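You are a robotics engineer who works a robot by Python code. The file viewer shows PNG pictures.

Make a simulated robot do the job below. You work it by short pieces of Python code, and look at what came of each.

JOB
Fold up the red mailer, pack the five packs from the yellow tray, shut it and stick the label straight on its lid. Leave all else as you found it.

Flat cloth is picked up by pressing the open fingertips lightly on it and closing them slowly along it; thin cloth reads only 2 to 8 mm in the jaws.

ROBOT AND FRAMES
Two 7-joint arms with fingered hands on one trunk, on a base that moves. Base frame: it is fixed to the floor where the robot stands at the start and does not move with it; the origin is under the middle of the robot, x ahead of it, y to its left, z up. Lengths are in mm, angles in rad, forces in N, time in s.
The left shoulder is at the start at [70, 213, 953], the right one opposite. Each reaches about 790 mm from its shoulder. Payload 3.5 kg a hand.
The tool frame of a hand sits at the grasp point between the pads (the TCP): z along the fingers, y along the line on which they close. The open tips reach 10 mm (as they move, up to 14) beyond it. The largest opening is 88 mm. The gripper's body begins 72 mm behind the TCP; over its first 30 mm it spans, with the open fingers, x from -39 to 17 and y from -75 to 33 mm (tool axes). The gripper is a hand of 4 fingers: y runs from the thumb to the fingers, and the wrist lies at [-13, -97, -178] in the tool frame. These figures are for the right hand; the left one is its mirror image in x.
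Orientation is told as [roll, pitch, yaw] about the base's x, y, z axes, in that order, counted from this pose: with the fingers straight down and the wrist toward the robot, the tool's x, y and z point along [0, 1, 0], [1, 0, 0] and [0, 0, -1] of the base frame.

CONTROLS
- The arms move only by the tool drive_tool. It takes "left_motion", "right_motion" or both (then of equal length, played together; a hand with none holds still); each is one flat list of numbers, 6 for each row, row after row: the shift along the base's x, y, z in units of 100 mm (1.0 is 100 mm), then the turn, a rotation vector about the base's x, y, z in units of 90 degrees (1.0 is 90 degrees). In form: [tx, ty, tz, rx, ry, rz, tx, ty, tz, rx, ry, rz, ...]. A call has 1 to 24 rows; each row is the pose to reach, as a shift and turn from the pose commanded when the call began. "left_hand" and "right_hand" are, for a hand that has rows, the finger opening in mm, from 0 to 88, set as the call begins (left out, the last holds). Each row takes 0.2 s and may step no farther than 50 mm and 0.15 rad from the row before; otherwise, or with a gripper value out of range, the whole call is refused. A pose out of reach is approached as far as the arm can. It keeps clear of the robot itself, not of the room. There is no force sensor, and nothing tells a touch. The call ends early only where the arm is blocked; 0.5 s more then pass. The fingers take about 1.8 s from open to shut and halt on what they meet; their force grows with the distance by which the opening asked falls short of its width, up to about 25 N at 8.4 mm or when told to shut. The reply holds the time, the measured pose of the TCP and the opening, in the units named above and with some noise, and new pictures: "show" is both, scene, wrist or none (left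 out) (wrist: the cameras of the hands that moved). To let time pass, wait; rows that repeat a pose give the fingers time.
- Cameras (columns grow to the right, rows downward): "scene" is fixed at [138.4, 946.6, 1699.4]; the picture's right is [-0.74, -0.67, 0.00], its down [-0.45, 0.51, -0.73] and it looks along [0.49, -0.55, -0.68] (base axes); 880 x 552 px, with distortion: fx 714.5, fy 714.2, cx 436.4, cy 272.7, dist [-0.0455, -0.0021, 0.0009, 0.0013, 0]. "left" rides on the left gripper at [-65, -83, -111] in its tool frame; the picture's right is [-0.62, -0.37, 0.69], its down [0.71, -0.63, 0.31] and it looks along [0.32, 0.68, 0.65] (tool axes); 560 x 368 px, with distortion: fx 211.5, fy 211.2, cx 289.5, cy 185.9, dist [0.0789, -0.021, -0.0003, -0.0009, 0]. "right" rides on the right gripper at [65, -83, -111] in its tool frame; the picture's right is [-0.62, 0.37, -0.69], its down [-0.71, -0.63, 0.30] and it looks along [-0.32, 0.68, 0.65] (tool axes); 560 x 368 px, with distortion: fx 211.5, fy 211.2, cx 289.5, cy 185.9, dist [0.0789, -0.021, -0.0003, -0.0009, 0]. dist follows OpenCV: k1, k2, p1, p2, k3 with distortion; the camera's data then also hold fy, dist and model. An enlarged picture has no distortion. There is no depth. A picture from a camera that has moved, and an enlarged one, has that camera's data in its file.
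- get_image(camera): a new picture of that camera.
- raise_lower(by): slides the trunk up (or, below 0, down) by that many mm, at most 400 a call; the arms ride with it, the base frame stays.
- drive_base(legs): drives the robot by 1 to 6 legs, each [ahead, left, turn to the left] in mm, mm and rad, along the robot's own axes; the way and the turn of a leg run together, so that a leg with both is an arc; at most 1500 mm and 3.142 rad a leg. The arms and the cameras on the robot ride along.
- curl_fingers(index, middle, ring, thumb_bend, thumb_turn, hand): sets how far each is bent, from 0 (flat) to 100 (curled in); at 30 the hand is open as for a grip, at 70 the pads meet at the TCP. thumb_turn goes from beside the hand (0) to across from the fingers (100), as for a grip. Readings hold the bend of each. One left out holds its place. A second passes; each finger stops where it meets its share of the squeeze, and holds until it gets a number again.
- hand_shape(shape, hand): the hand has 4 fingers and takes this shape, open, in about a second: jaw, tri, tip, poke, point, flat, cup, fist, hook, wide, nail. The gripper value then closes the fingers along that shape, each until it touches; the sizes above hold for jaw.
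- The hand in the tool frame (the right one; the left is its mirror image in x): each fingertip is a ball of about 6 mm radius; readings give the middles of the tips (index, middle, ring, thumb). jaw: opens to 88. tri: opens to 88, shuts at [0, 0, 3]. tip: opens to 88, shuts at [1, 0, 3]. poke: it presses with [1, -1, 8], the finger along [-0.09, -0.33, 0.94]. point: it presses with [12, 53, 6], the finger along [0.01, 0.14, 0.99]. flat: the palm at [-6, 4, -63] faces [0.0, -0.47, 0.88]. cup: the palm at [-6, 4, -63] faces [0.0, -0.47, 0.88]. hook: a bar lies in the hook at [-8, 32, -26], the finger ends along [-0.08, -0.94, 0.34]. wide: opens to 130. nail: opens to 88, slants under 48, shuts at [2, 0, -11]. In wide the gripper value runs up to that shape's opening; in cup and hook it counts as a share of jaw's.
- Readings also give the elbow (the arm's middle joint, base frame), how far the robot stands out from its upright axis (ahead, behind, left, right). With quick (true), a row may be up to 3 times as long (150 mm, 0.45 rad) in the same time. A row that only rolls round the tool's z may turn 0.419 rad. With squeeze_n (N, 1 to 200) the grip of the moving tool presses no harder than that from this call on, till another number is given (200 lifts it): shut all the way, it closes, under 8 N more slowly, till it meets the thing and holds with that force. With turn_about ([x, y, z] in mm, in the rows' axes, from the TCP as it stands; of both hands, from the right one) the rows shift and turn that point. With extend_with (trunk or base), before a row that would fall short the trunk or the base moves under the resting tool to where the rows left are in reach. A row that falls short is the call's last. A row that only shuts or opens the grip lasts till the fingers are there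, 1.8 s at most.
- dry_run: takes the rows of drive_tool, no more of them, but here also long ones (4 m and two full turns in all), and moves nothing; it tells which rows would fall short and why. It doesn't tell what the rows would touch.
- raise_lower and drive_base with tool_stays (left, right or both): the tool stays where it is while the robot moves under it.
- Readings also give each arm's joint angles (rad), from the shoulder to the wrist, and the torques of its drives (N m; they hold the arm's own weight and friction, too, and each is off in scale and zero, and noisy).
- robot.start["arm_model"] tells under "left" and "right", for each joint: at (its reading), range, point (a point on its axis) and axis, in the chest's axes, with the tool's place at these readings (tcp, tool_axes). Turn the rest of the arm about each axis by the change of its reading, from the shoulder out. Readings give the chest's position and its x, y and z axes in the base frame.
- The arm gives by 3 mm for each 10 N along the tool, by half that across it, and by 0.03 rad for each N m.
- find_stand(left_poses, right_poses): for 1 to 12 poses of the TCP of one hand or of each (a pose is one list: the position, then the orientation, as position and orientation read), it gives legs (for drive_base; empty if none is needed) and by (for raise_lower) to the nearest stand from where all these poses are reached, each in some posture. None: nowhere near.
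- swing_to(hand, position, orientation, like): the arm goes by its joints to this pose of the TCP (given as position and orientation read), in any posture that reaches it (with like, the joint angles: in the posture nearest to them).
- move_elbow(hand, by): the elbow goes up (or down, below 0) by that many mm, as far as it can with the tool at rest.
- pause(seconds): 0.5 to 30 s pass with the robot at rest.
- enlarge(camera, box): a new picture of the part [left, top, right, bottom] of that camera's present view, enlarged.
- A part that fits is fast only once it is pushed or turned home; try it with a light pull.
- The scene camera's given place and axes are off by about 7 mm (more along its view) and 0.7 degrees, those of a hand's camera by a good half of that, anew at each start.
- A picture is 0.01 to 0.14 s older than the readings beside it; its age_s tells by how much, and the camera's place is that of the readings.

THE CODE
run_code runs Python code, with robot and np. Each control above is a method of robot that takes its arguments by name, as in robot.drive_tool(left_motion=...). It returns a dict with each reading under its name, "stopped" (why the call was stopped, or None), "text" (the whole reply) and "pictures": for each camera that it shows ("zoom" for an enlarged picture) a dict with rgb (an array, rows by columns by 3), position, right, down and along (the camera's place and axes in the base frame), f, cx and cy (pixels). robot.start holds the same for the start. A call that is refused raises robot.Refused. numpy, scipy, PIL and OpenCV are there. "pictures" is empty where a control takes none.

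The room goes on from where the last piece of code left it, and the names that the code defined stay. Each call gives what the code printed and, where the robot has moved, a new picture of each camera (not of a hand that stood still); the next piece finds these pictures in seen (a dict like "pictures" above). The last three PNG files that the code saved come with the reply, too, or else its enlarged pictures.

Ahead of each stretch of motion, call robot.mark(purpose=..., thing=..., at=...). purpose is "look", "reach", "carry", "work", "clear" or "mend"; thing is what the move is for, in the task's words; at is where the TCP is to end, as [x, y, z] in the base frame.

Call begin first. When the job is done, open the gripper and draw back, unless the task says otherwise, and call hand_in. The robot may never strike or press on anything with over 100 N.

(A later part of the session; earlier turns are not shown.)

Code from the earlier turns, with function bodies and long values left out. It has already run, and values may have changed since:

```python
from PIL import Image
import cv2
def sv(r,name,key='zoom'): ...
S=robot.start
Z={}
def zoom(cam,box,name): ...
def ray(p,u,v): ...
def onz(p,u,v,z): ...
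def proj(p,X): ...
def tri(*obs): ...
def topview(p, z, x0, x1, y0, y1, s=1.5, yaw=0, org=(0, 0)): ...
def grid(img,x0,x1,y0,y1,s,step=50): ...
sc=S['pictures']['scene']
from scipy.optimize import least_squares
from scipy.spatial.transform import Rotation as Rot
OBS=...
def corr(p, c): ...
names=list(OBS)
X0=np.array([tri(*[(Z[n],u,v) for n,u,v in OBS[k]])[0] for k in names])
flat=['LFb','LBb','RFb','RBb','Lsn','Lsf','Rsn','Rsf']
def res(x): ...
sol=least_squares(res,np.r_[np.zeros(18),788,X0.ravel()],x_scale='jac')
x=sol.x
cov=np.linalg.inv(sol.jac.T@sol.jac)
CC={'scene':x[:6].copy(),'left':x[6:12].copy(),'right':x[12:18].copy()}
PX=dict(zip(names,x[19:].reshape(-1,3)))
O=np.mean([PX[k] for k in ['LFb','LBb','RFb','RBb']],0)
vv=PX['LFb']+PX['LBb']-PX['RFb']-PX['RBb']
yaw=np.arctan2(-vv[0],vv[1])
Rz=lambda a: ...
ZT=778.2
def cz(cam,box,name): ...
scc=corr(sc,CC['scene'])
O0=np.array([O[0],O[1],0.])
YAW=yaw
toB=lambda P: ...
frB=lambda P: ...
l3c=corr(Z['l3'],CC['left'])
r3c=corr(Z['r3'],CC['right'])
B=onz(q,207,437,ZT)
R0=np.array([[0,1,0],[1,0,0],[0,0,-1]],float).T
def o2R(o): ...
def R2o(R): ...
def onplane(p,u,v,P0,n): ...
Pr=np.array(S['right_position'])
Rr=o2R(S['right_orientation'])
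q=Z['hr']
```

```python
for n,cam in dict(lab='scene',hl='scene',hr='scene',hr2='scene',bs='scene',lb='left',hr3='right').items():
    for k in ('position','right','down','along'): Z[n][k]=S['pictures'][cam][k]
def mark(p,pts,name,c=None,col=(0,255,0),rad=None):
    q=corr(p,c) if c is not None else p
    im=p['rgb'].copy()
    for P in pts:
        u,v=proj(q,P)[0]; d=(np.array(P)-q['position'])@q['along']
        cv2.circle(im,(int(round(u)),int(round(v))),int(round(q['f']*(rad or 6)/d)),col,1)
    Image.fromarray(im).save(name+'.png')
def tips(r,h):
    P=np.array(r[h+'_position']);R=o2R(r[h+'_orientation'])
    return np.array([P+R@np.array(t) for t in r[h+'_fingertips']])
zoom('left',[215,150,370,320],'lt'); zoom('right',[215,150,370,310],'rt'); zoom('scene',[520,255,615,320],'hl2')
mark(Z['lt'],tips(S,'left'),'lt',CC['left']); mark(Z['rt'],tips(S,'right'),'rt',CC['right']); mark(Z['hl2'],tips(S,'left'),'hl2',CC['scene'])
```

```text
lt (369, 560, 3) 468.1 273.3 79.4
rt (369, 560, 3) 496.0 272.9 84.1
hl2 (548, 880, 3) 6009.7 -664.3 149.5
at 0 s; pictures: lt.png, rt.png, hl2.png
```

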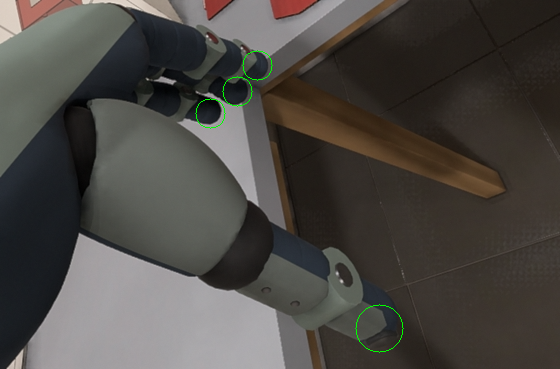

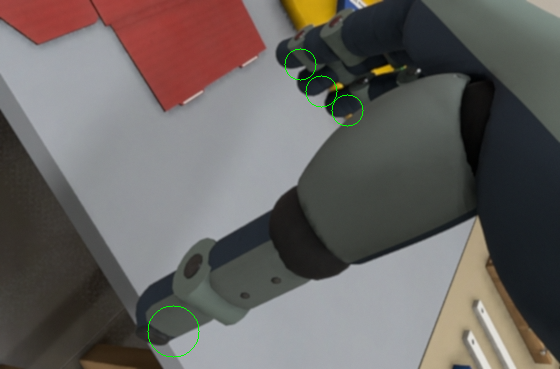

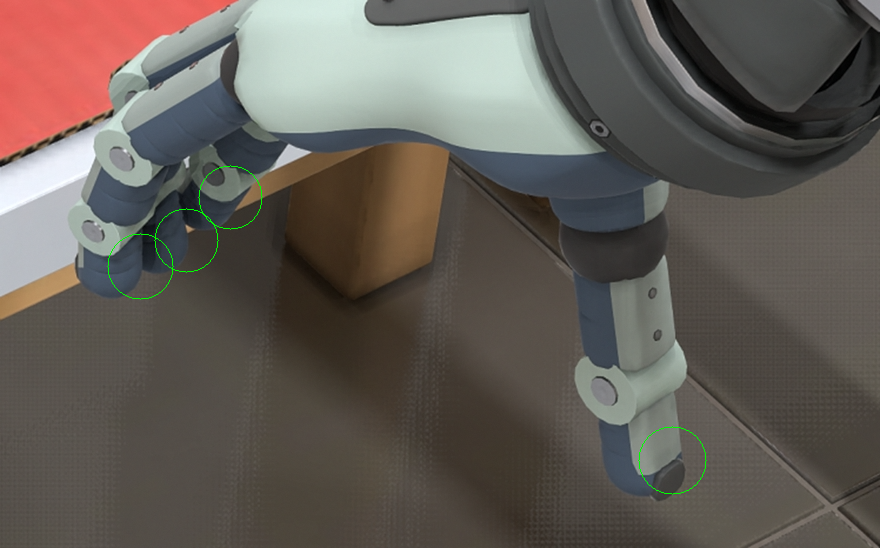

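```python
TL,TR=tips(S,'left'),tips(S,'right')
KN=[('lt','l',TL[0],257,66),('lt','l',TL[1],235,90),('lt','l',TL[2],209,112),('lt','l',TL[3],376,325),
('rt','r',TR[0],291,55),('rt','r',TR[1],312,81),('rt','r',TR[2],339,101),('rt','r',TR[3],160,318),
('hl2','s',TL[2],110,266),('hl2','s',TL[1],157,242),('hl2','s',TL[0],206,200),('hl2','s',TL[3],640,463),('hr2','s',TR[0],203,333),('hr2','s',TR[3],600,474)]
def res2(x):
    C={'s':x[:6],'l':x[6:12],'r':x[12:18]}; r=list(res(x))
    for n,c,P,u,v in KN:
        q=corr(Z[n],C[c]); d=(P-q['position'])@q['along']
        r+=list((proj(q,P)[0]-[u,v])*d/q['f']/0.8)
    X=x[19:].reshape(-1,3); r+=list((X[:,2]-x[18])/1.0)
    return np.array(r)
sol=least_squares(res2,x,x_scale='jac'); x2=sol.x; print(sol.cost)
with np.printoptions(precision=4): print(x2[:18].reshape(3,6),x2[18])
cov=np.linalg.inv(sol.jac.T@sol.jac); print('sd z',cov[18,18]**.5); print(res2(x2)[-28-len(names):-len(names)])
CC={'scene':x2[:6].copy(),'left':x2[6:12].copy(),'right':x2[12:18].copy()}
PX=dict(zip(names,x2[19:].reshape(-1,3)))
O=np.mean([PX[k] for k in ['LFb','LBb','RFb','RBb']],0)
vv=sum(PX[k]-PX['R'+k[1:]] for k in names if k[0]=='L' and 'R'+k[1:] in PX); yaw=np.arctan2(-vv[0],vv[1]); print(O,yaw,np.degrees(yaw))
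for k in names: print(k,Rz(-yaw)@(PX[k]-O))
```

```text
26.51936265461062
[[-0.0072 -0.004   0.0126  4.513  -0.971  -7.823 ]
 [ 0.0019  0.0073 -0.0044 -1.9027  0.0955 -1.4717]
 [-0.001   0.0007 -0.0054  1.8865  5.4217 -2.3856]] 782.2502744024425
sd z 0.9528651525769728
[-0.8 -0.3  0.5  0.6 -0.2  0.1 -0.6 -0.9  0.1 -0.   0.3  0.4 -0.2  0.1  0.8 -1.5  1.   1.   0.6  0.6 -0.5  0.4  0.1  0.   1.  -0.   1.1 -0.5]
[805.1  43.3 782.3] -0.2953569400977242 -16.922706117497867
Lin_n [-70.1 270.5  -0.5]
Lin_f [ 70.6 271.3  -0.3]
Lout_n [-77.4 193.4  -0.2]
Lout_f [ 78.6 194.   -0.3]
LFear [-132.3  188.6    0.3]
LFear2 [-143.6  163.9   -0.8]
LFtop [-149.4  117.1   -0.3]
LFb [-78.3 119.3  -0.1]
LBb [ 77.1 119.1   0. ]
LBear [131.6 190.   -0.3]
Lsn [-41.  114.1  -0. ]
Lsf [ 40.1 114.4  -0. ]
Ld_f [270.9 173.8  -0.3]
Ld_n [216.  173.9  -0.4]
Llid_f [300.9 110.3  -0.5]
Llid_n [152.1 110.5  -0.2]
Rin_n [ -70.7 -271.3    0.2]
Rin_f [  71.4 -271.8   -0.5]
Rout_n [ -77.3 -194.6   -0.3]
Rout_f [  78.  -194.3   -0.4]
RFear [-131.4 -190.2    0.3]
RFb [ -77.9 -119.5    0. ]
RBb [  79.  -118.8    0. ]
RBear [ 131.2 -189.4    0.3]
Rsn [ -40.6 -114.8    0. ]
Rsf [  40.4 -114.2    0. ]
Rd_f [ 270.2 -172.9   -0.3]
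Rd_n [ 214.8 -172.2    0.2]
Rlid_f [ 298.6 -108.7    0. ]
Rlid_n [ 153.  -112.2   -0.5]
nL [-149.3   11.2   -0.9]
nR [-148.6  -11.4   -0.4]
at 0 s; pictures: none, as the robot has not moved
```

```python
O0=np.array([O[0],O[1],779.3]); YAW=yaw   # table frame: u away, v left, w above the table
toT=lambda P:(np.array(P,float)-O0)@Rz(YAW)
frT=lambda P:np.array(P,float)@Rz(YAW).T+O0
AM=S['arm_model']
def fk(h,q):
    m=AM[h]; R=np.eye(3); t=np.zeros(3); pts=[]
    for i in range(7):
        p=np.array(m['point'][i]); a=np.array(m['axis'][i]); a=a/np.linalg.norm(a)
        pts.append(R@p+t)
        Ri=Rot.from_rotvec(a*(q[i]-m['at'][i])).as_matrix()
        t=R@(p-Ri@p)+t; R=R@Ri
    return R@np.array(m['tcp'])+t, R@np.array(m['tool_axes']).T, np.array(pts)
def ik(h,P,R,q0,w=0.02):
    lo,hi=np.array(AM[h]['range']).T
    q0=np.clip(q0,lo+1e-3,hi-1e-3)
    def f(q):
        p,r,_=fk(h,q); return np.r_[(p-P)/10,Rot.from_matrix(r@R.T).as_rotvec()*20,w*(q-q0)]
    s=least_squares(f,q0,bounds=(lo,hi),max_nfev=60); return s.x,np.linalg.norm(s.fun[:6])*10
def oT(yaw=0,pitch=0,roll=0):
    # tool rotation in the table frame; pitch>0 lifts the fingers forward; degrees
    return Rot.from_euler('ZYX',[yaw,-pitch,roll],degrees=True).as_matrix()@R0
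for h in AM:
    pts=np.array(AM[h]['point']); print(h,np.linalg.norm(pts[3]-pts[1]),np.linalg.norm(pts[5]-pts[3]))
scc=corr(sc,CC['scene'])
for n,uv in dict(inner=(427,321),tabR=(760,169),backR=(593,65),wing=(622,551),brdR=(368,296),brdL=(197,450),backL=(28,258)).items(): print(n,toT(onz(scc,*uv,779.3)))
print('brd top R',toT(tri((scc,286,150),(corr(S['pictures']['left'],CC['left']),116,76))[0]),'L',toT(onz(scc,66,297,1044)))
for uv in [(488,121),(538,154),(620,119),(567,90)]: print('ytray',toT(onz(scc,*uv,797)))
print('robot',toT([2.4,-1.7,0]))
# torso outline
for uv,z in [((845,350),800),((817,440),650),((822,405),700),((848,230),953)]: print(onz(scc,*uv,z))
lc=corr(S['pictures']['left'],CC['left']); print('leg foot',toT(onz(lc,393,236,0)), toT(onz(scc,660,384,0)))
def pose(P,R): return list(frT(P))+list(R2o(Rz(YAW)@R))
print(robot.find_stand(left_poses=[pose([-110,0,10],oT(-70))],right_poses=[pose([165,-185,10],oT(0)),pose([-300,-120,0],oT(30,10)),pose([-110,-180,20],oT(90))])['text'])
```

```text
left 296.5214663392855 295.22752242973553
right 296.46622067277747 292.5641639025532
inner [-162.1  243.5    0. ]
tabR [-163.2 -624.8    0. ]
backR [ 413.  -632.6    0. ]
wing [-661.4  238.9    0. ]
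brdR [-51.2 302.9   0. ]
brdL [-204.5  675.5    0. ]
backL [405.5 828.5   0. ]
brd top R [ 79.2 365.6 265.9] L [-82.  750.7 264.7]
ytray [ 304.2 -207.6   17.7]
ytray [ 128.3 -222.6   17.7]
ytray [ 142.1 -480.4   17.7]
ytray [ 319.4 -462.2   17.7]
robot [-754.8 -276.7 -779.3]
[137.5 -67.9 800. ]
[104.3   3.6 650. ]
[125.3 -27.7 700. ]
[ 222.4 -163.6  953. ]
leg foot [-119.9  286.5 -779.3] [-124.9 -570.5 -779.3]
legs: [[375.0, 150.0, 0.0]]
by: 300.0
at 0 s; pictures: scene
```

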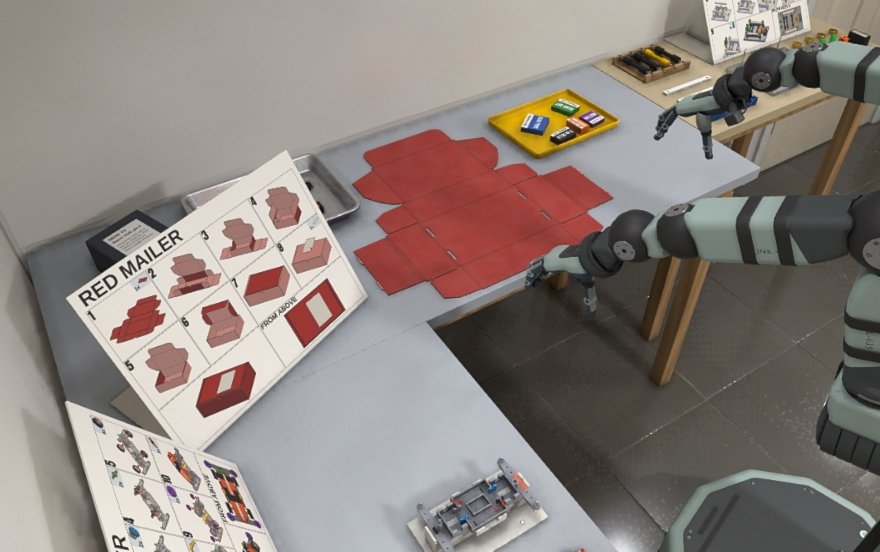

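```python
def rows_from(P0,Rc,poses):
    out=[]
    for P,R in poses:
        out+=list((np.array(P)-P0)/100)+list(Rot.from_matrix(R@Rc.T).as_rotvec()/(np.pi/2))
    return [float(a) for a in out]
def tipP(tip,R,off): return np.array(tip,float)-R@np.array(off,float)
Bc=np.array([-110,-25,0.])
FL=[-5,90,-16]
def test(h,poses,stand,dz=0):
    W=[(np.array(P)-[stand[0],stand[1],0]+[2.4,-1.7,779.3-dz],R) for P,R in poses]
    r=robot.dry_run(**{h+'_motion':rows_from(np.array(S[h+'_position']),o2R(S[h+'_orientation']),W)}); return r['text']
Rp=[([160,-150,40],oT(0)),([160,-150,5],oT(0)),([90,-150,160],oT(0)),([-80,-150,215],oT(0)),([-60,-280,120],oT(60)),
 (tipP(Bc+[90,-175,35],oT(90),FL),oT(90)),(tipP(Bc+[25,-110,45],oT(90),FL),oT(90)),(tipP(Bc+[-160,-120,40],oT(60),FL),oT(60)),
 (tipP(Bc+[-140,-60,-10],oT(60,10),FL),oT(60,10)),(tipP(Bc+[-60,-60,60],oT(60),FL),oT(60)),(tipP(Bc+[-65,-180,-10],oT(45,10),FL),oT(45,10)),(Bc+[0,-116,25],oT(90))]
Lp=[([0,55,40],oT(-70)),([0,55,10],oT(-70)),(Bc+[0,55,10],oT(-70))]
for st,dz in [((-540,-50),0),((-520,-50),60),((-500,-50),150)]:
    print(st,dz); print(test('right',Rp,st,dz)); print(test('left',Lp,st,dz))
```

```text
(-540, -50) 0
right hand would fall short: row 8, 9, 10, 11, 12 (row 8: joint 4 at its end (1 is at the shoulder); short by 95.0 mm and 0.209 rad; another posture of the arm reaches the last pose; with extend_with the robot looks for a place from which the rows are in reach)
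right fingertips at the last pose, as now bent (base frame): [[426.0, -45.0, 803.0], [440.0, -44.0, 802.0], [454.0, -44.0, 805.0], [431.0, -144.0, 803.0]]
every row is in reach
left fingertips at the last pose, as now bent (base frame): [[444.0, 30.0, 788.0], [457.0, 34.0, 787.0], [471.0, 39.0, 790.0], [415.0, 125.0, 789.0]]
(-520, -50) 60
right hand would fall short: row 8, 9, 10, 11, 12 (row 8: joint 4 at its end (1 is at the shoulder); short by 112.0 mm and 0.244 rad; another posture of the arm reaches the last pose; with extend_with the robot looks for a place from which the rows are in reach)
right fingertips at the last pose, as now bent (base frame): [[406.0, -45.0, 743.0], [420.0, -44.0, 742.0], [434.0, -44.0, 745.0], [411.0, -144.0, 743.0]]
every row is in reach
left fingertips at the last pose, as now bent (base frame): [[424.0, 30.0, 728.0], [437.0, 34.0, 727.0], [451.0, 39.0, 730.0], [395.0, 125.0, 729.0]]
(-500, -50) 150
right hand would fall short: row 8, 9, 10, 11 (row 8: joint 4 at its end (1 is at the shoulder); short by 103.0 mm and 0.227 rad; another posture of the arm reaches the last pose; with extend_with the robot looks for a place from which the rows are in reach)
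right fingertips at the last pose, as now bent (base frame): [[386.0, -45.0, 653.0], [400.0, -44.0, 652.0], [414.0, -44.0, 655.0], [391.0, -144.0, 653.0]]
every row is in reach
left fingertips at the last pose, as now bent (base frame): [[404.0, 30.0, 638.0], [417.0, 34.0, 637.0], [431.0, 39.0, 640.0], [375.0, 125.0, 639.0]]
at 0 s; pictures: scene
```

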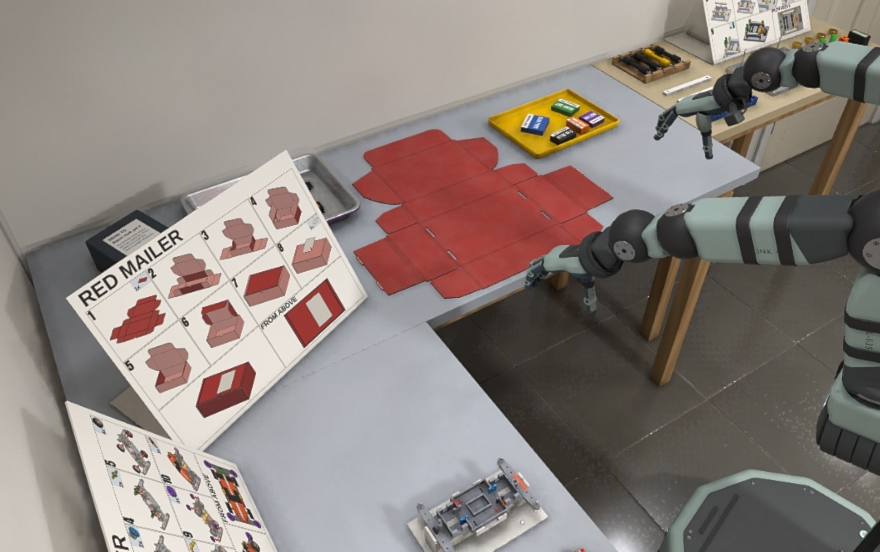

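```python
for st,dz in [((-520,-50),200),((-500,-50),230),((-480,-50),260),((-450,-50),300)]:
    print(st,dz); print(test('right',Rp,st,dz).split('\n')[0]); print(test('left',Lp,st,dz).split('\n')[0])
# posture families
rng=np.random.default_rng(0)
def fam(h,P,R,stand,dz,n=25):
    Pc=np.array(P)-[stand[0],stand[1],952.2+dz-779.3]
    lo,hi=np.array(AM[h]['range']).T; out=[]
    for i in range(n):
        q,e=ik(h,Pc,R,rng.uniform(lo,hi),0.002)
        if e<1: out.append((fk(h,q)[2][3]+[stand[0],stand[1],952.2+dz-779.3],q))
    return sorted(out,key=lambda a:a[0][2])
for k in (1,3,5,8,11):
    print('pose',k)
    for e,q in fam('right',*Rp[k],(-490,-50),240)[::3]: print(e,np.round(q,2).tolist())
```

```text
(-520, -50) 200
right hand would fall short: row 8, 9 (row 8: joint 4 at its end (1 is at the shoulder); short by 51.0 mm and 0.122 rad; another posture of the arm reaches the last pose; with extend_with the robot looks for a place from which the rows are in reach)
every row is in reach
(-500, -50) 230
right hand would fall short: row 8 (row 8: joint 4 at its end (1 is at the shoulder); short by 33.0 mm and 0.07 rad; another posture of the arm reaches the last pose; with extend_with the robot looks for a place from which the rows are in reach)
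every row is in reach
(-480, -50) 260
every row is in reach
every row is in reach
(-450, -50) 300
every row is in reach
every row is in reach
pose 1
[-198.9 -286.7  219.8] [0.78, 0.14, 2.49, 0.95, 0.33, 0.95, -2.23]
[-160.1 -308.   282.5] [1.08, 0.24, 1.87, 0.88, 0.64, 0.67, -1.47]
[-152.2 -306.1  298.9] [1.16, 0.24, 1.7, 0.87, 0.66, 0.58, -1.31]
[-128.  -257.3  378.3] [1.53, 0.04, 0.65, 0.93, 0.47, 0.13, -0.41]
[-127.7 -245.   386.3] [1.56, -0.01, 0.51, 0.94, 0.41, 0.08, -0.28]
[-134.7 -192.8  399.6] [1.62, -0.24, -0.03, 0.98, 0.11, -0.02, 0.22]
pose 3
[-167.3 -365.2  524.5] [2.01, 0.45, 1.31, 2.38, 1.47, 0.38, 0.37]
[-171.8 -361.6  537.4] [2.06, 0.43, 1.25, 2.38, 1.4, 0.37, 0.37]
[-306.9 -140.5  657.1] [2.8, -0.4, 0.29, 2.4, 0.03, 0.3, 0.5]
[-278.4 -200.1  664.6] [2.71, -0.17, 0.44, 2.4, 0.32, 0.3, 0.47]
pose 5
[-219.  -473.2  363.8] [1.37, 0.88, 1.28, 1.37, 0.78, -0.52, -2.56]
[-136.6 -340.7  428.5] [1.72, 0.23, -0.35, 1.3, -1.05, -0.4, -1.43]
[-140.9 -353.7  434.8] [1.74, 0.29, -0.26, 1.33, -0.93, -0.46, -1.5]
pose 8
[-523.5 -476.5  233.9] [2.5, 2.29, -0.45, 2.25, 0.32, 0.39, -2.9]
[-472.7 -505.5  249.9] [2.72, 2.11, -0.81, 2.25, 0.07, 0.38, -2.83]
[-186.5 -151.3  272.7] [1.14, -0.39, -0.06, 2.21, 1.24, 1.98, 0.65]
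[-291.8 -494.4  281.3] [0.91, 0.95, 0.61, 2.24, -0.71, 0.42, -2.62]
[-257.9 -472.4  282.6] [1.02, 0.83, 0.4, 2.23, -0.87, 0.45, -2.58]
pose 11
[-262.7 -425.2  223. ] [0.61, 0.65, 2.37, 1.79, 1.33, 0.22, -2.44]
[-202.5 -454.1  357.4] [1.36, 0.79, 1.23, 1.88, 0.6, -0.06, -2.15]
[-133.6 -258.1  480.2] [1.89, -0.03, -0.1, 1.87, -0.75, -0.02, -1.56]
at 0 s; pictures: scene
```

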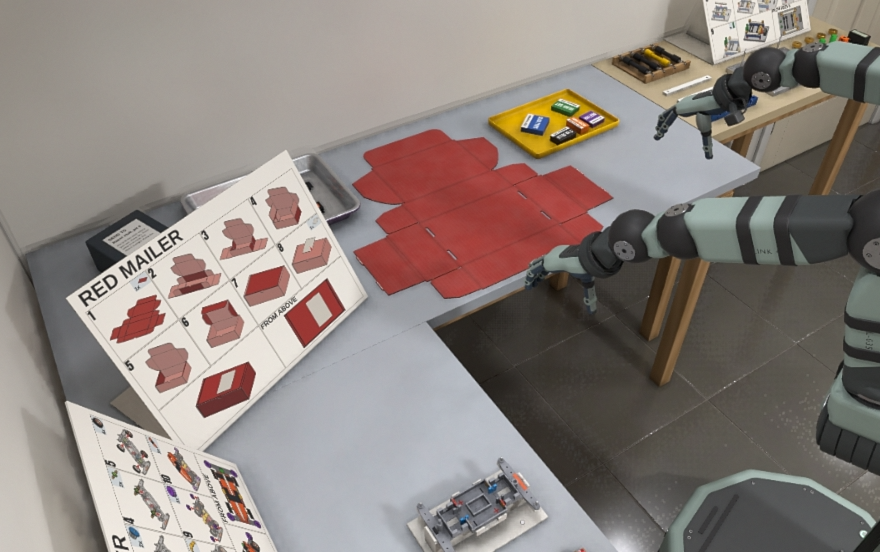

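```python
from scipy.spatial.transform import Slerp
ST={}
def upd(r):
    for k,v in r.items():
        if k not in('pictures','text'): ST[k]=v
    if r.get('stopped'): print('STOPPED:',r['stopped'])
    return r
upd(S)
def meas(h): return toT(ST[h+'_position']), Rz(-YAW)@o2R(ST[h+'_orientation'])
def ypr(R): 
    e=Rot.from_matrix(R@R0.T).as_euler('ZYX',degrees=True); return np.array([e[0],-e[1],e[2]])
def tipsT(h):
    P,R=meas(h); return np.array([P+R@np.array(t) for t in ST[h+'_fingertips']])
CMD={}
def sync(*hs):
    for h in hs or ('left','right'): CMD[h]=meas(h)
def stand():
    x,y,a=ST['robot x, y, heading']; return np.r_[toT([x,y,0])[:2],np.degrees(a-YAW),ST['chest position'][2]]
def show(*hs):
    for h in hs or ('left','right'):
        P,R=meas(h); print(h,'P',P,'ypr',ypr(R),'err',P-CMD[h][0],'rot',np.degrees(Rot.from_matrix(R@CMD[h][1].T).as_rotvec()),'w',ST[h+'_gripper_width'],'elbow',toT(ST[h+'_elbow']))
        print('   tips',tipsT(h).round(1).tolist(),'tq',ST[h+'_joint torques'])
def leg_to(u,v,hd=0):
    x,y,a=ST['robot x, y, heading']; d=(Rz(-a)@(frT([u,v,0])-[x,y,0]))[:2]; th=YAW+np.radians(hd)-a
    if abs(th)>1e-3:
        V=np.array([[np.sin(th),-(1-np.cos(th))],[1-np.cos(th),np.sin(th)]])/th; d=np.linalg.solve(V,d)
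    return [float(d[0]),float(d[1]),float(th)]
def mk(purpose,thing,at): robot.mark(purpose=purpose,thing=thing,at=[float(a) for a in frT(at)])
mk('reach','red mailer',[0,55,10])
r=upd(robot.raise_lower(by=270))
lg=leg_to(-470,-50); print(lg)
r=upd(robot.drive_base(legs=[lg])); print(r['text']); sync(); print(stand()); show()
```

```text
[316.314722393207, 182.84511392257846, -0.2963569400977242]
t: 6.4
left_position: [892.6, 203.7, 1190.8]
left_orientation: [-0.001, -0.003, -0.302]
left_gripper_width: 87.7
left_shape: jaw
left_bend: [30.0, 30.0, 30.0, 30.0, 97.0]
left_fingertips: [[-5.5, 49.6, 2.5], [8.5, 49.6, 3.4], [22.7, 50.1, -0.1], [0.3, -50.3, 1.1]]
left_joint angles: [2.969, 0.047, -0.098, 1.983, -0.042, -0.339, -0.087]
left_joint torques: [6.63, -0.18, -0.28, -5.03, -0.03, 0.55, 0.05]
left_elbow: [549.6, 304.1, 1507.1]
right_position: [791.8, -190.8, 1254.1]
right_orientation: [0.002, -0.002, -0.302]
right_gripper_width: 87.7
right_shape: jaw
right_bend: [30.0, 30.0, 30.0, 30.0, 97.0]
right_fingertips: [[4.7, 49.2, 2.0], [-9.5, 49.8, 2.7], [-21.9, 50.4, -0.7], [-0.1, -50.0, 1.2]]
right_joint angles: [2.969, -0.223, -0.162, 1.765, -0.318, -0.545, 0.22]
right_joint torques: [9.52, 1.39, -1.93, -6.27, 0.23, 0.44, 0.17]
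right_elbow: [434.0, -58.7, 1500.9]
trunk travel left (down, up): [-786.0, 54.0]
robot x, y, heading: [337.1, 129.8, -0.3]
stands out: [592.0, 265.0, 288.0, 277.0]
chest position: [339.4, 128.2, 1222.4]
chest axes: [[0.9548, -0.2973, -0.0004], [0.2973, 0.9548, 0.0004], [0.0003, -0.0005, 1.0]]
[-472.9  -53.5   -0.3 1222.4]
left P [ 37.1 178.9 411.5] ypr [-0.4  0.2 -0.1] err [0. 0. 0.] rot [0. 0. 0.] w 87.7 elbow [-320.3  175.1  727.8]
   tips [[86.6, 173.1, 409.2], [86.7, 187.1, 408.2], [87.3, 201.3, 411.7], [-13.2, 179.6, 410.2]] tq [6.63, -0.18, -0.28, -5.03, -0.03, 0.55, 0.05]
right P [  55.5 -227.8  474.8] ypr [-0.4  0.1  0.1] err [0. 0. 0.] rot [0. 0. 0.] w 87.7 elbow [-325.3 -205.6  721.6]
   tips [[104.7, -223.5, 472.9], [105.2, -237.7, 472.2], [105.7, -250.1, 475.6], [5.5, -227.6, 473.5]] tq [9.52, 1.39, -1.93, -6.27, 0.23, 0.44, 0.17]
at 6 s; pictures: scene, right, left
```

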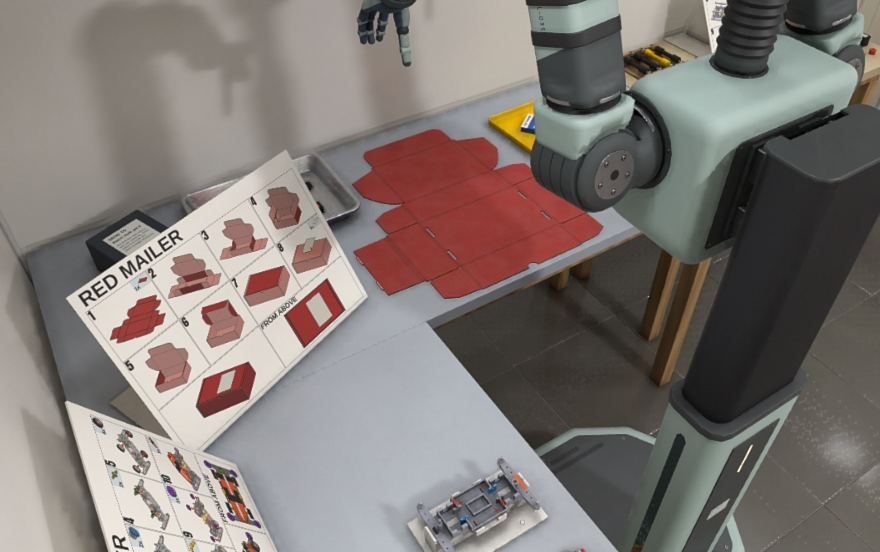

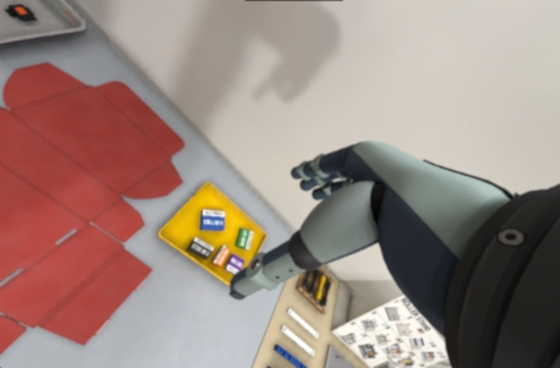

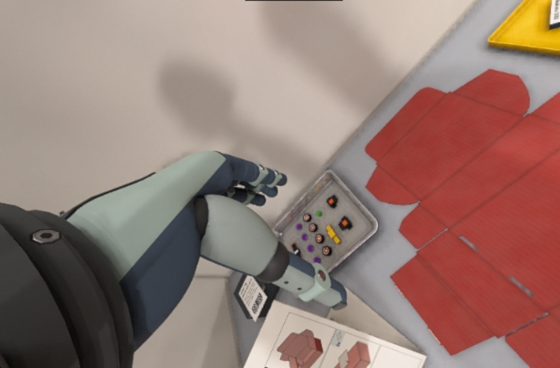

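```python
def cz(cam,box,name):
    r=robot.enlarge(camera=cam,box=[int(b) for b in box]); p=r['pictures']['zoom']; p['cam']=cam; Z[name]=p
    Image.fromarray(p['rgb']).save(name+'.png'); return p
def cq(p,cam=None):
    # corrected camera in the table frame
    q=corr(p,CC[cam or p['cam']]); q=dict(q); q['position']=toT(q['position'])
    for k in('right','down','along'): q[k]=Rz(-YAW)@q[k]
    return q
HI={k:dict(v,cam=k) for k,v in seen.items()}
cz('left',[215,255,310,340],'labL')
cz('right',[165,185,275,290],'pkR')
cz('left',[380,190,560,368],'bl')
for k in ['Lin_n','Lin_f','Lsn','Lsf','LBear','Ld_f']: print(k,proj(cq(Z['bl']),toT(PX[k])))
```

```text
Lin_n [[303.5 340.8]]
Lin_f [[184.7 184.8]]
Lsn [[445.5 198.1]]
Lsf [[345.7 112. ]]
LBear [[203.9  87.9]]
Ld_f [[134.9  -5.4]]
at 6 s; pictures: labL.png, pkR.png, bl.png
```

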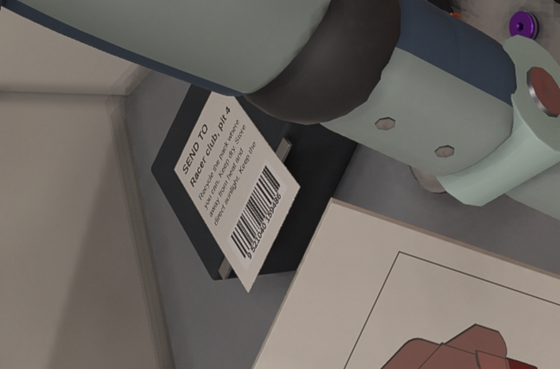

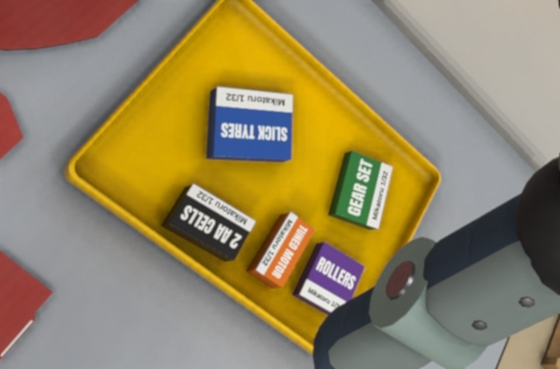

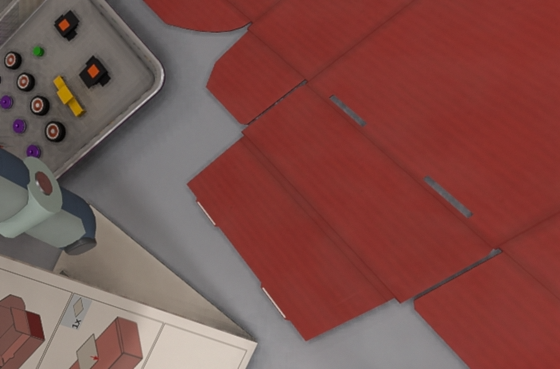

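```python
cz('right',[188,202,262,280],'pkR2')
cz('scene',[480,80,630,170],'pkS')
Z['lab']['cam']='scene'
a,b=cq(Z['lab']),cq(Z['labL'])
FLc=tri((a,234,275),(b,175,167)); print('label far-left',FLc)
print('disp far-left',tri((a,138,283),(b,151,170)))
for z in (FLc[0][2],):
    print('far-right',onz(a,422,160,z),'left edge pt',onz(a,371,361,z),'right edge pt',onz(a,556,238,z))
    print('near-left',onz(b,249,292,z),'near-right',onz(b,300,188,z),'disp near-left',onz(b,214,279,z))
cz('left',[225,265,285,330],'labL2')
```

```text
label far-left (array([275.7, 684.6,  72.6]), [1.8, 1.8])
disp far-left (array([290.2, 713.5,  71.6]), [2.0, 2.0])
far-right [307.4 614.2  72.6] left edge pt [208.4 656.4  72.6] right edge pt [238.9 585.9  72.6]
near-left [166.4 638.8  72.6] near-right [194.5 569.6  72.6] disp near-left [189.1 668.4  72.6]
at 6 s; pictures: pkR2.png, pkS.png, labL2.png
```

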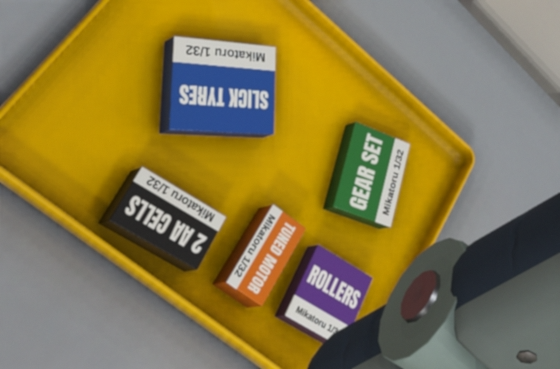

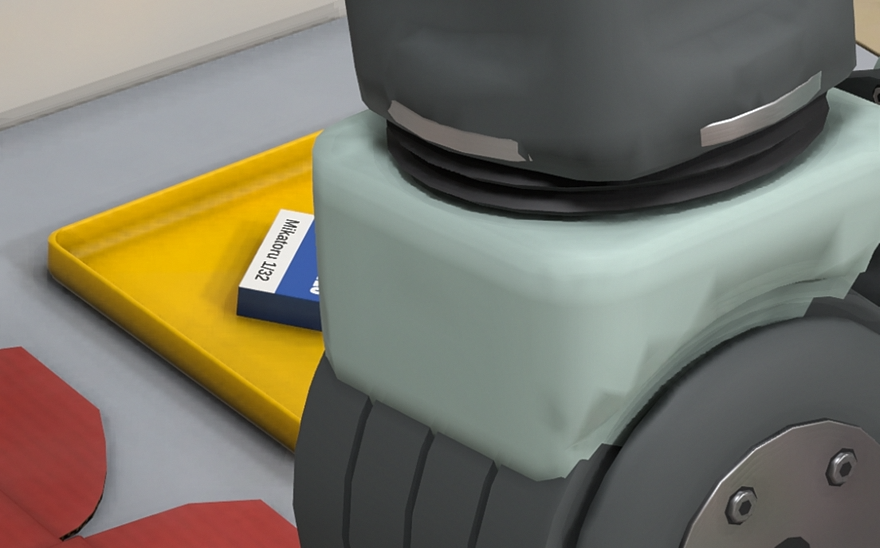

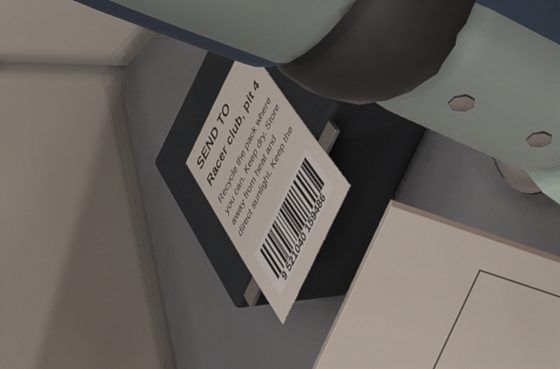

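```python
a,b=cq(Z['pkS']),cq(Z['pkR2'])
PK={'blue':[((238,288),(174,36)),((278,209),(276,46)),((406,232),(274,135)),((369,312),(170,133))],
'green':[((415,163),(356,122)),((469,121),(410,143)),((584,160),(391,229)),((531,203),(335,210))],
'black':[((410,336),(141,167)),((506,285),(226,217)),((564,318),(196,267)),((466,370),(110,216))],
'orange':[((506,244),(273,205)),((549,222),(304,226)),((636,275),(259,304)),((591,302),(227,283))],
'purple':[((579,227),(318,245)),((647,189),(372,276)),((659,267),(285,316))]}
for k,v in PK.items():
    print(k,[ (tri((a,*s),(b,*t))[0].round(1).tolist(),tri((a,*s),(b,*t))[1][0]) for s,t in v])
def ang(Ra,Rb): return np.linalg.norm(Rot.from_matrix(Ra@Rb.T).as_rotvec())
def plan(h,wps,step=42,rstep=0.135,smooth=0):
    # waypoints (P,R[,step]) -> evenly timed rows
    Ps=[CMD[h][0]];Rs=[CMD[h][1]];T=[0.]
    for w in wps:
        P=np.array(w[0],float);R=w[1] if w[1] is not None else Rs[-1]; s=w[2] if len(w)>2 else step
        T.append(T[-1]+max(np.linalg.norm(P-Ps[-1])/s,ang(R,Rs[-1])/rstep,1e-3));Ps.append(P);Rs.append(R)
    return np.array(T),np.array(Ps),Rot.from_matrix(np.array(Rs))
def sample(pl,n,smooth=0):
    T,Ps,Rs=pl; t=np.linspace(0,T[-1],n+1)[1:]; t[-1]=T[-1]
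    P=np.stack([np.interp(t,T,Ps[:,i]) for i in range(3)],1); R=Slerp(T,Rs)(t).as_matrix()
    for _ in range(smooth):
        Q=np.vstack([Ps[0],P]); P[:-1]=0.25*Q[:-2]+0.5*Q[1:-1]+0.25*Q[2:]
    return list(zip(P,R))
def torows(h,rows):
    P0,Rc=CMD[h]; W=Rz(YAW); out=[]
    for P,R in rows: out+=list(W@(P-P0)/100)+list(W@Rot.from_matrix(R@Rc.T).as_rotvec()/(np.pi/2))
    return [float(x) for x in out]
def go(left=None,right=None,lh=None,rh=None,step=42,rstep=0.135,smooth=0,dry=False,nmin=1,**kw):
    pls={h:plan(h,w,step,rstep) for h,w in(('left',left),('right',right)) if w}
    n=max(nmin,int(np.ceil(max(p[0][-1] for p in pls.values())-1e-6)))
    rows={h:sample(p,n,smooth) for h,p in pls.items()}
    if dry:
        idx=np.unique(np.linspace(0,n-1,min(n,24)).round().astype(int))
        t=robot.dry_run(**{h+'_motion':torows(h,[rows[h][i] for i in idx]) for h in rows})['text']
        t='\n'.join(l for l in t.split('\n') if 'fingertips' not in l); print(n,'rows:',t); return 'short' not in t
    nc=int(np.ceil(n/24)); cuts=np.linspace(0,n,nc+1).round().astype(int)
    for c in range(nc):
        args={h+'_motion':torows(h,rows[h][cuts[c]:cuts[c+1]]) for h in rows}
        if c==0:
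            if lh is not None: args['left_hand']=float(lh)
            if rh is not None: args['right_hand']=float(rh)
        r=upd(robot.drive_tool(**args,**kw))
        if r.get('stopped') or 'short' in r['text']:
            print(r['text']); sync(*rows); raise RuntimeError('stopped')
        for h in rows: CMD[h]=rows[h][cuts[c+1]-1]
    return r
RH=oT(-70,-0.7)
Lw=[([0,55,32],RH)]; Rw=[([150,-165,70],oT(0))]
if go(left=Lw,right=Rw,dry=True):
    r=upd(robot.hand_shape(shape='nail',hand='right')); print(ST['right_fingertips'],ST['right_gripper_width'],ST['right_bend'])
    mk('reach','red mailer',[0,55,10])
    go(left=Lw,right=Rw,lh=70,rh=40); show(); print(ST['right_fingertips'],ST['right_bend'],ST['left_fingertips'],stand())
```

```text
blue [([240.0, -258.2, 17.4], 0.7), ([279.9, -308.6, 17.5], 1.0), ([236.0, -341.5, 18.2], 1.3), ([196.7, -292.3, 17.3], 1.5)]
green [([280.3, -381.3, 16.0], 1.2), ([295.8, -422.0, 16.1], 0.7), ([241.8, -441.2, 17.6], 1.5), ([227.4, -401.6, 16.8], 2.0)]
black [([171.0, -291.8, 20.2], 0.9), ([179.5, -347.2, 20.7], 0.8), ([148.5, -350.8, 20.6], 0.1), ([142.2, -296.5, 18.6], 0.4)]
orange [([201.6, -365.3, 22.4], 1.0), ([203.1, -388.2, 24.5], 0.7), ([153.4, -392.0, 24.1], 0.5), ([153.6, -370.7, 18.5], 1.2)]
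purple [([203.5, -405.8, 16.3], 0.7), ([210.1, -447.3, 17.6], 0.4), ([159.6, -411.4, 18.2], 1.2)]
11 rows: every row is in reach
[[-0.5, 49.7, 2.8], [-8.4, -3.1, -37.9], [-21.3, -6.2, -43.7], [-0.1, -50.0, 1.2]] 87.7 [31.0, 92.0, 93.0, 33.0, 97.0]
left P [ 1.3 56.9 30.9] ypr [-70.   -0.6  -0.1] err [ 1.3  1.9 -1.1] rot [-0.1  0.1  0. ] w 71.4 elbow [-109.6  191.   481.9]
   tips [[10.4, 17.5, 26.8], [23.1, 21.3, 27.4], [36.9, 25.9, 30.7], [-13.2, 95.1, 27.9]] tq [12.66, 0.45, 0.57, -1.69, -0.57, 0.25, 0.01]
right P [ 150.7 -164.    66.9] ypr [ 0.1 -0.3 -0.1] err [ 0.7  1.  -3.1] rot [-0.1  0.3  0.1] w 39.8 elbow [-118.3 -206.5  485.7]
   tips [[177.0, -162.1, 76.9], [146.7, -172.7, 106.1], [144.9, -184.9, 112.7], [124.9, -163.8, 79.4]] tq [17.65, 0.26, -0.56, -4.11, 0.1, 0.51, 0.12]
[[1.8, 26.3, -10.2], [-8.8, -4.2, -39.2], [-21.0, -6.1, -45.7], [0.2, -25.9, -12.3]] [60.0, 93.0, 95.0, 39.0, 100.0] [[-4.9, 40.2, 3.7], [8.3, 41.0, 3.0], [22.8, 41.3, -0.3], [-0.6, -40.8, 3.5]] [-472.8  -53.4   -0.3 1224.6]
at 11 s; pictures: scene, right, left
```

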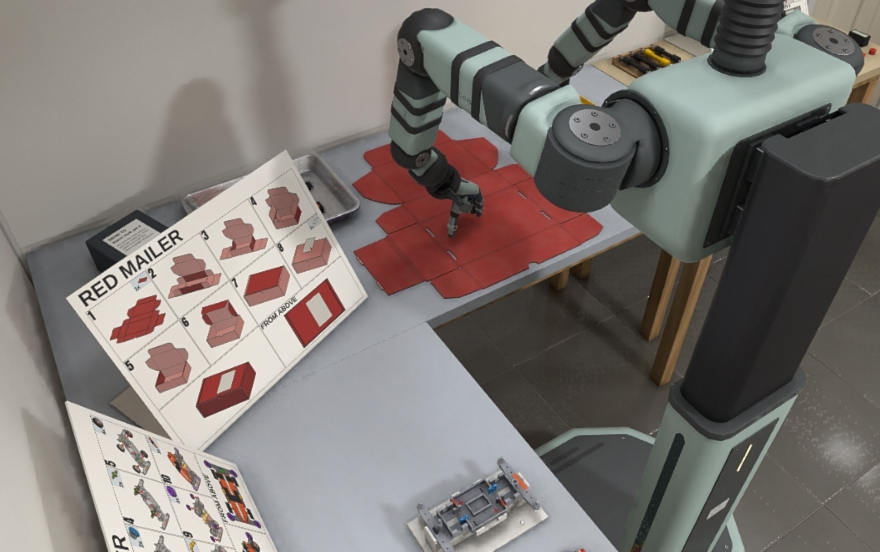

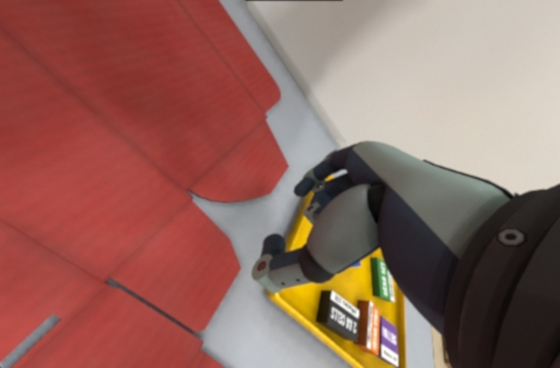

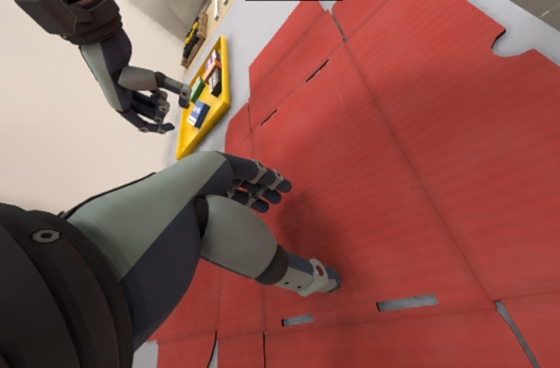

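```python
cz('left',[95,55,205,150],'n1')
cz('right',[240,150,360,305],'n2')
mark(cq(Z['n1']),tipsT('right'),'n1m')
print(proj(cq(Z['n1']),tipsT('right')))
```

```text
[[346.  274.7]
 [300.7 163.1]
 [288.9 127.6]
 [402.3 181.1]]
at 11 s; pictures: n1.png, n2.png, n1m.png
```

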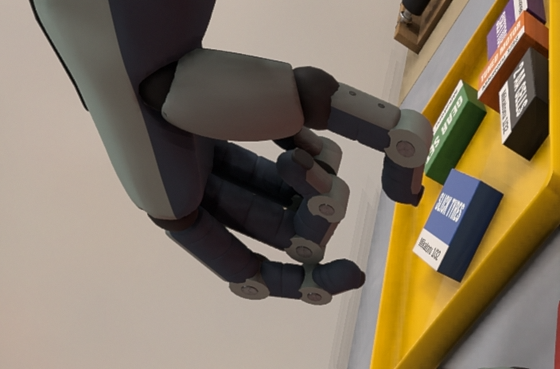

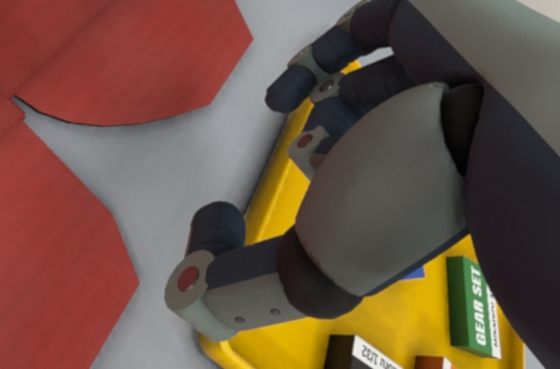

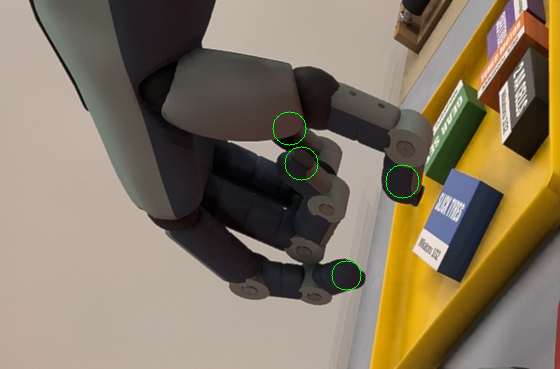

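```python
q=cq(Z['n1']);P,R=meas('right')
for n,uv,xt in [('th ip',(405,148),7),('th nail',(419,205),0),('th nail root',(421,183),0),('th tip',(401,184),0),('th mcp',(313,90),0),('ix pip',(249,289),9),('ix dip',(316,296),9),('ix tip',(346,275),2),('ix nail',(364,279),2),('mid pip',(305,250),-2),('mid dip',(326,210),-2)]:
    print(n,R.T@(onplane(q,*uv,P+R@[xt,0,0],R[:,0])-P))
cz('left',[140,100,190,145],'n3')
```

```text
th ip [  7.  -43.9 -18.8]
th nail [ -0.  -19.8  -3.4]
th nail root [ -0. -29.  -7.]
th tip [ -0.  -24.3 -12. ]
th mcp [ -0.  -40.5 -47.3]
ix pip [  9.   47.5 -35.6]
ix dip [  9.   36.5 -16.1]
ix tip [  2.   26.3 -10.1]
ix nail [ 2.  24.2 -4.2]
mid pip [ -2.   27.1 -25.2]
mid dip [ -2.    4.3 -26.5]
at 11 s; pictures: n3.png
```

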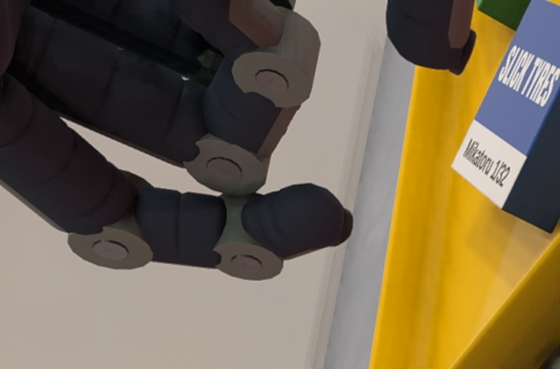

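```python
mk('reach','red mailer',[0,25,10])
go(left=[([-1,24,20],RH),([-1,23,10.5],RH,6)]); show('left'); print(ST['left_fingertips'],stand())
```

```text
left P [ 1.  23.4 13.5] ypr [-70.   -0.3   0.3] err [2.  0.4 3. ] rot [-0.2 -0.4  0. ] w 70.6 elbow [-103.9  171.9  461.8]
   tips [[10.1, -16.0, 9.5], [22.7, -10.8, 10.4], [36.5, -7.6, 13.7], [-13.5, 61.5, 10.2]] tq [9.89, 0.35, -0.15, -1.8, 0.11, 0.03, -0.06]
[[-4.9, 40.2, 3.7], [8.7, 39.6, 2.9], [22.8, 41.3, -0.3], [-0.6, -40.8, 3.5]] [-472.8  -53.4   -0.3 1223.4]
at 12 s; pictures: scene, left
```

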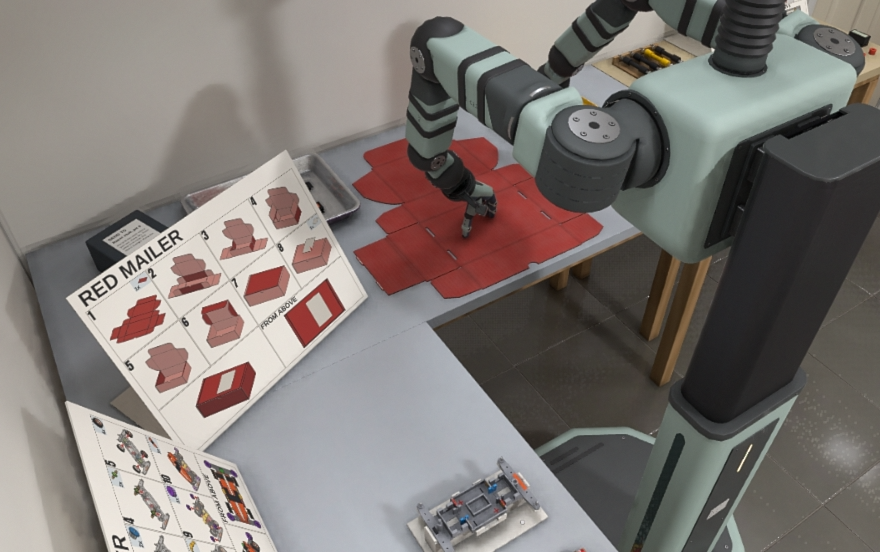

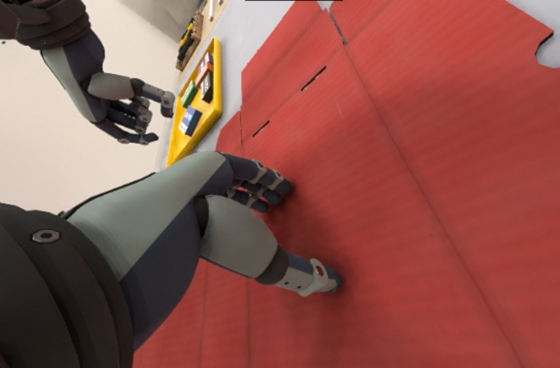

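```python
NI=np.array([2,23.5,-1.5])
Rs=oT(-12,-12)
Lw=[([-1-6,23-1.4,11],RH,8),([-1-104,23-23.6,11],RH,20),([-1-110,23-25,10.5],RH,8)]
Rw=[(tipP([188,-154,32],Rs,NI),Rs)]
if go(left=Lw,right=Rw,dry=True):
    mk('work','red mailer',Lw[-1][0])
    go(left=Lw,right=Rw); show(); print(stand())
```

```text
7 rows: every row is in reach
left P [-106.4   -1.4   12.6] ypr [-69.7  -0.2   0.3] err [4.6 0.6 2.1] rot [-0.3 -0.5  0.3] w 67.8 elbow [-106.7  154.   473.9]
   tips [[-97.0, -40.8, 8.7], [-82.8, -36.3, 9.3], [-70.6, -32.2, 12.9], [-121.0, 37.9, 10.4]] tq [8.28, -0.12, 0.28, 0.85, -0.04, -0.94, -0.02]
right P [ 167.7 -150.6   33.1] ypr [-12.1 -12.   -0.5] err [ 2.9  0.5 -2.3] rot [-0.5  0.1 -0. ] w 39.8 elbow [-114.7 -196.2  419.2]
   tips [[195.4, -154.6, 37.6], [169.9, -159.7, 72.4], [166.9, -171.5, 79.3], [145.5, -145.5, 50.5]] tq [18.6, -1.1, -0.45, -4.96, 0.09, 0.46, 0.09]
[-472.8  -53.4   -0.3 1223.1]
at 14 s; pictures: scene, right, left
```

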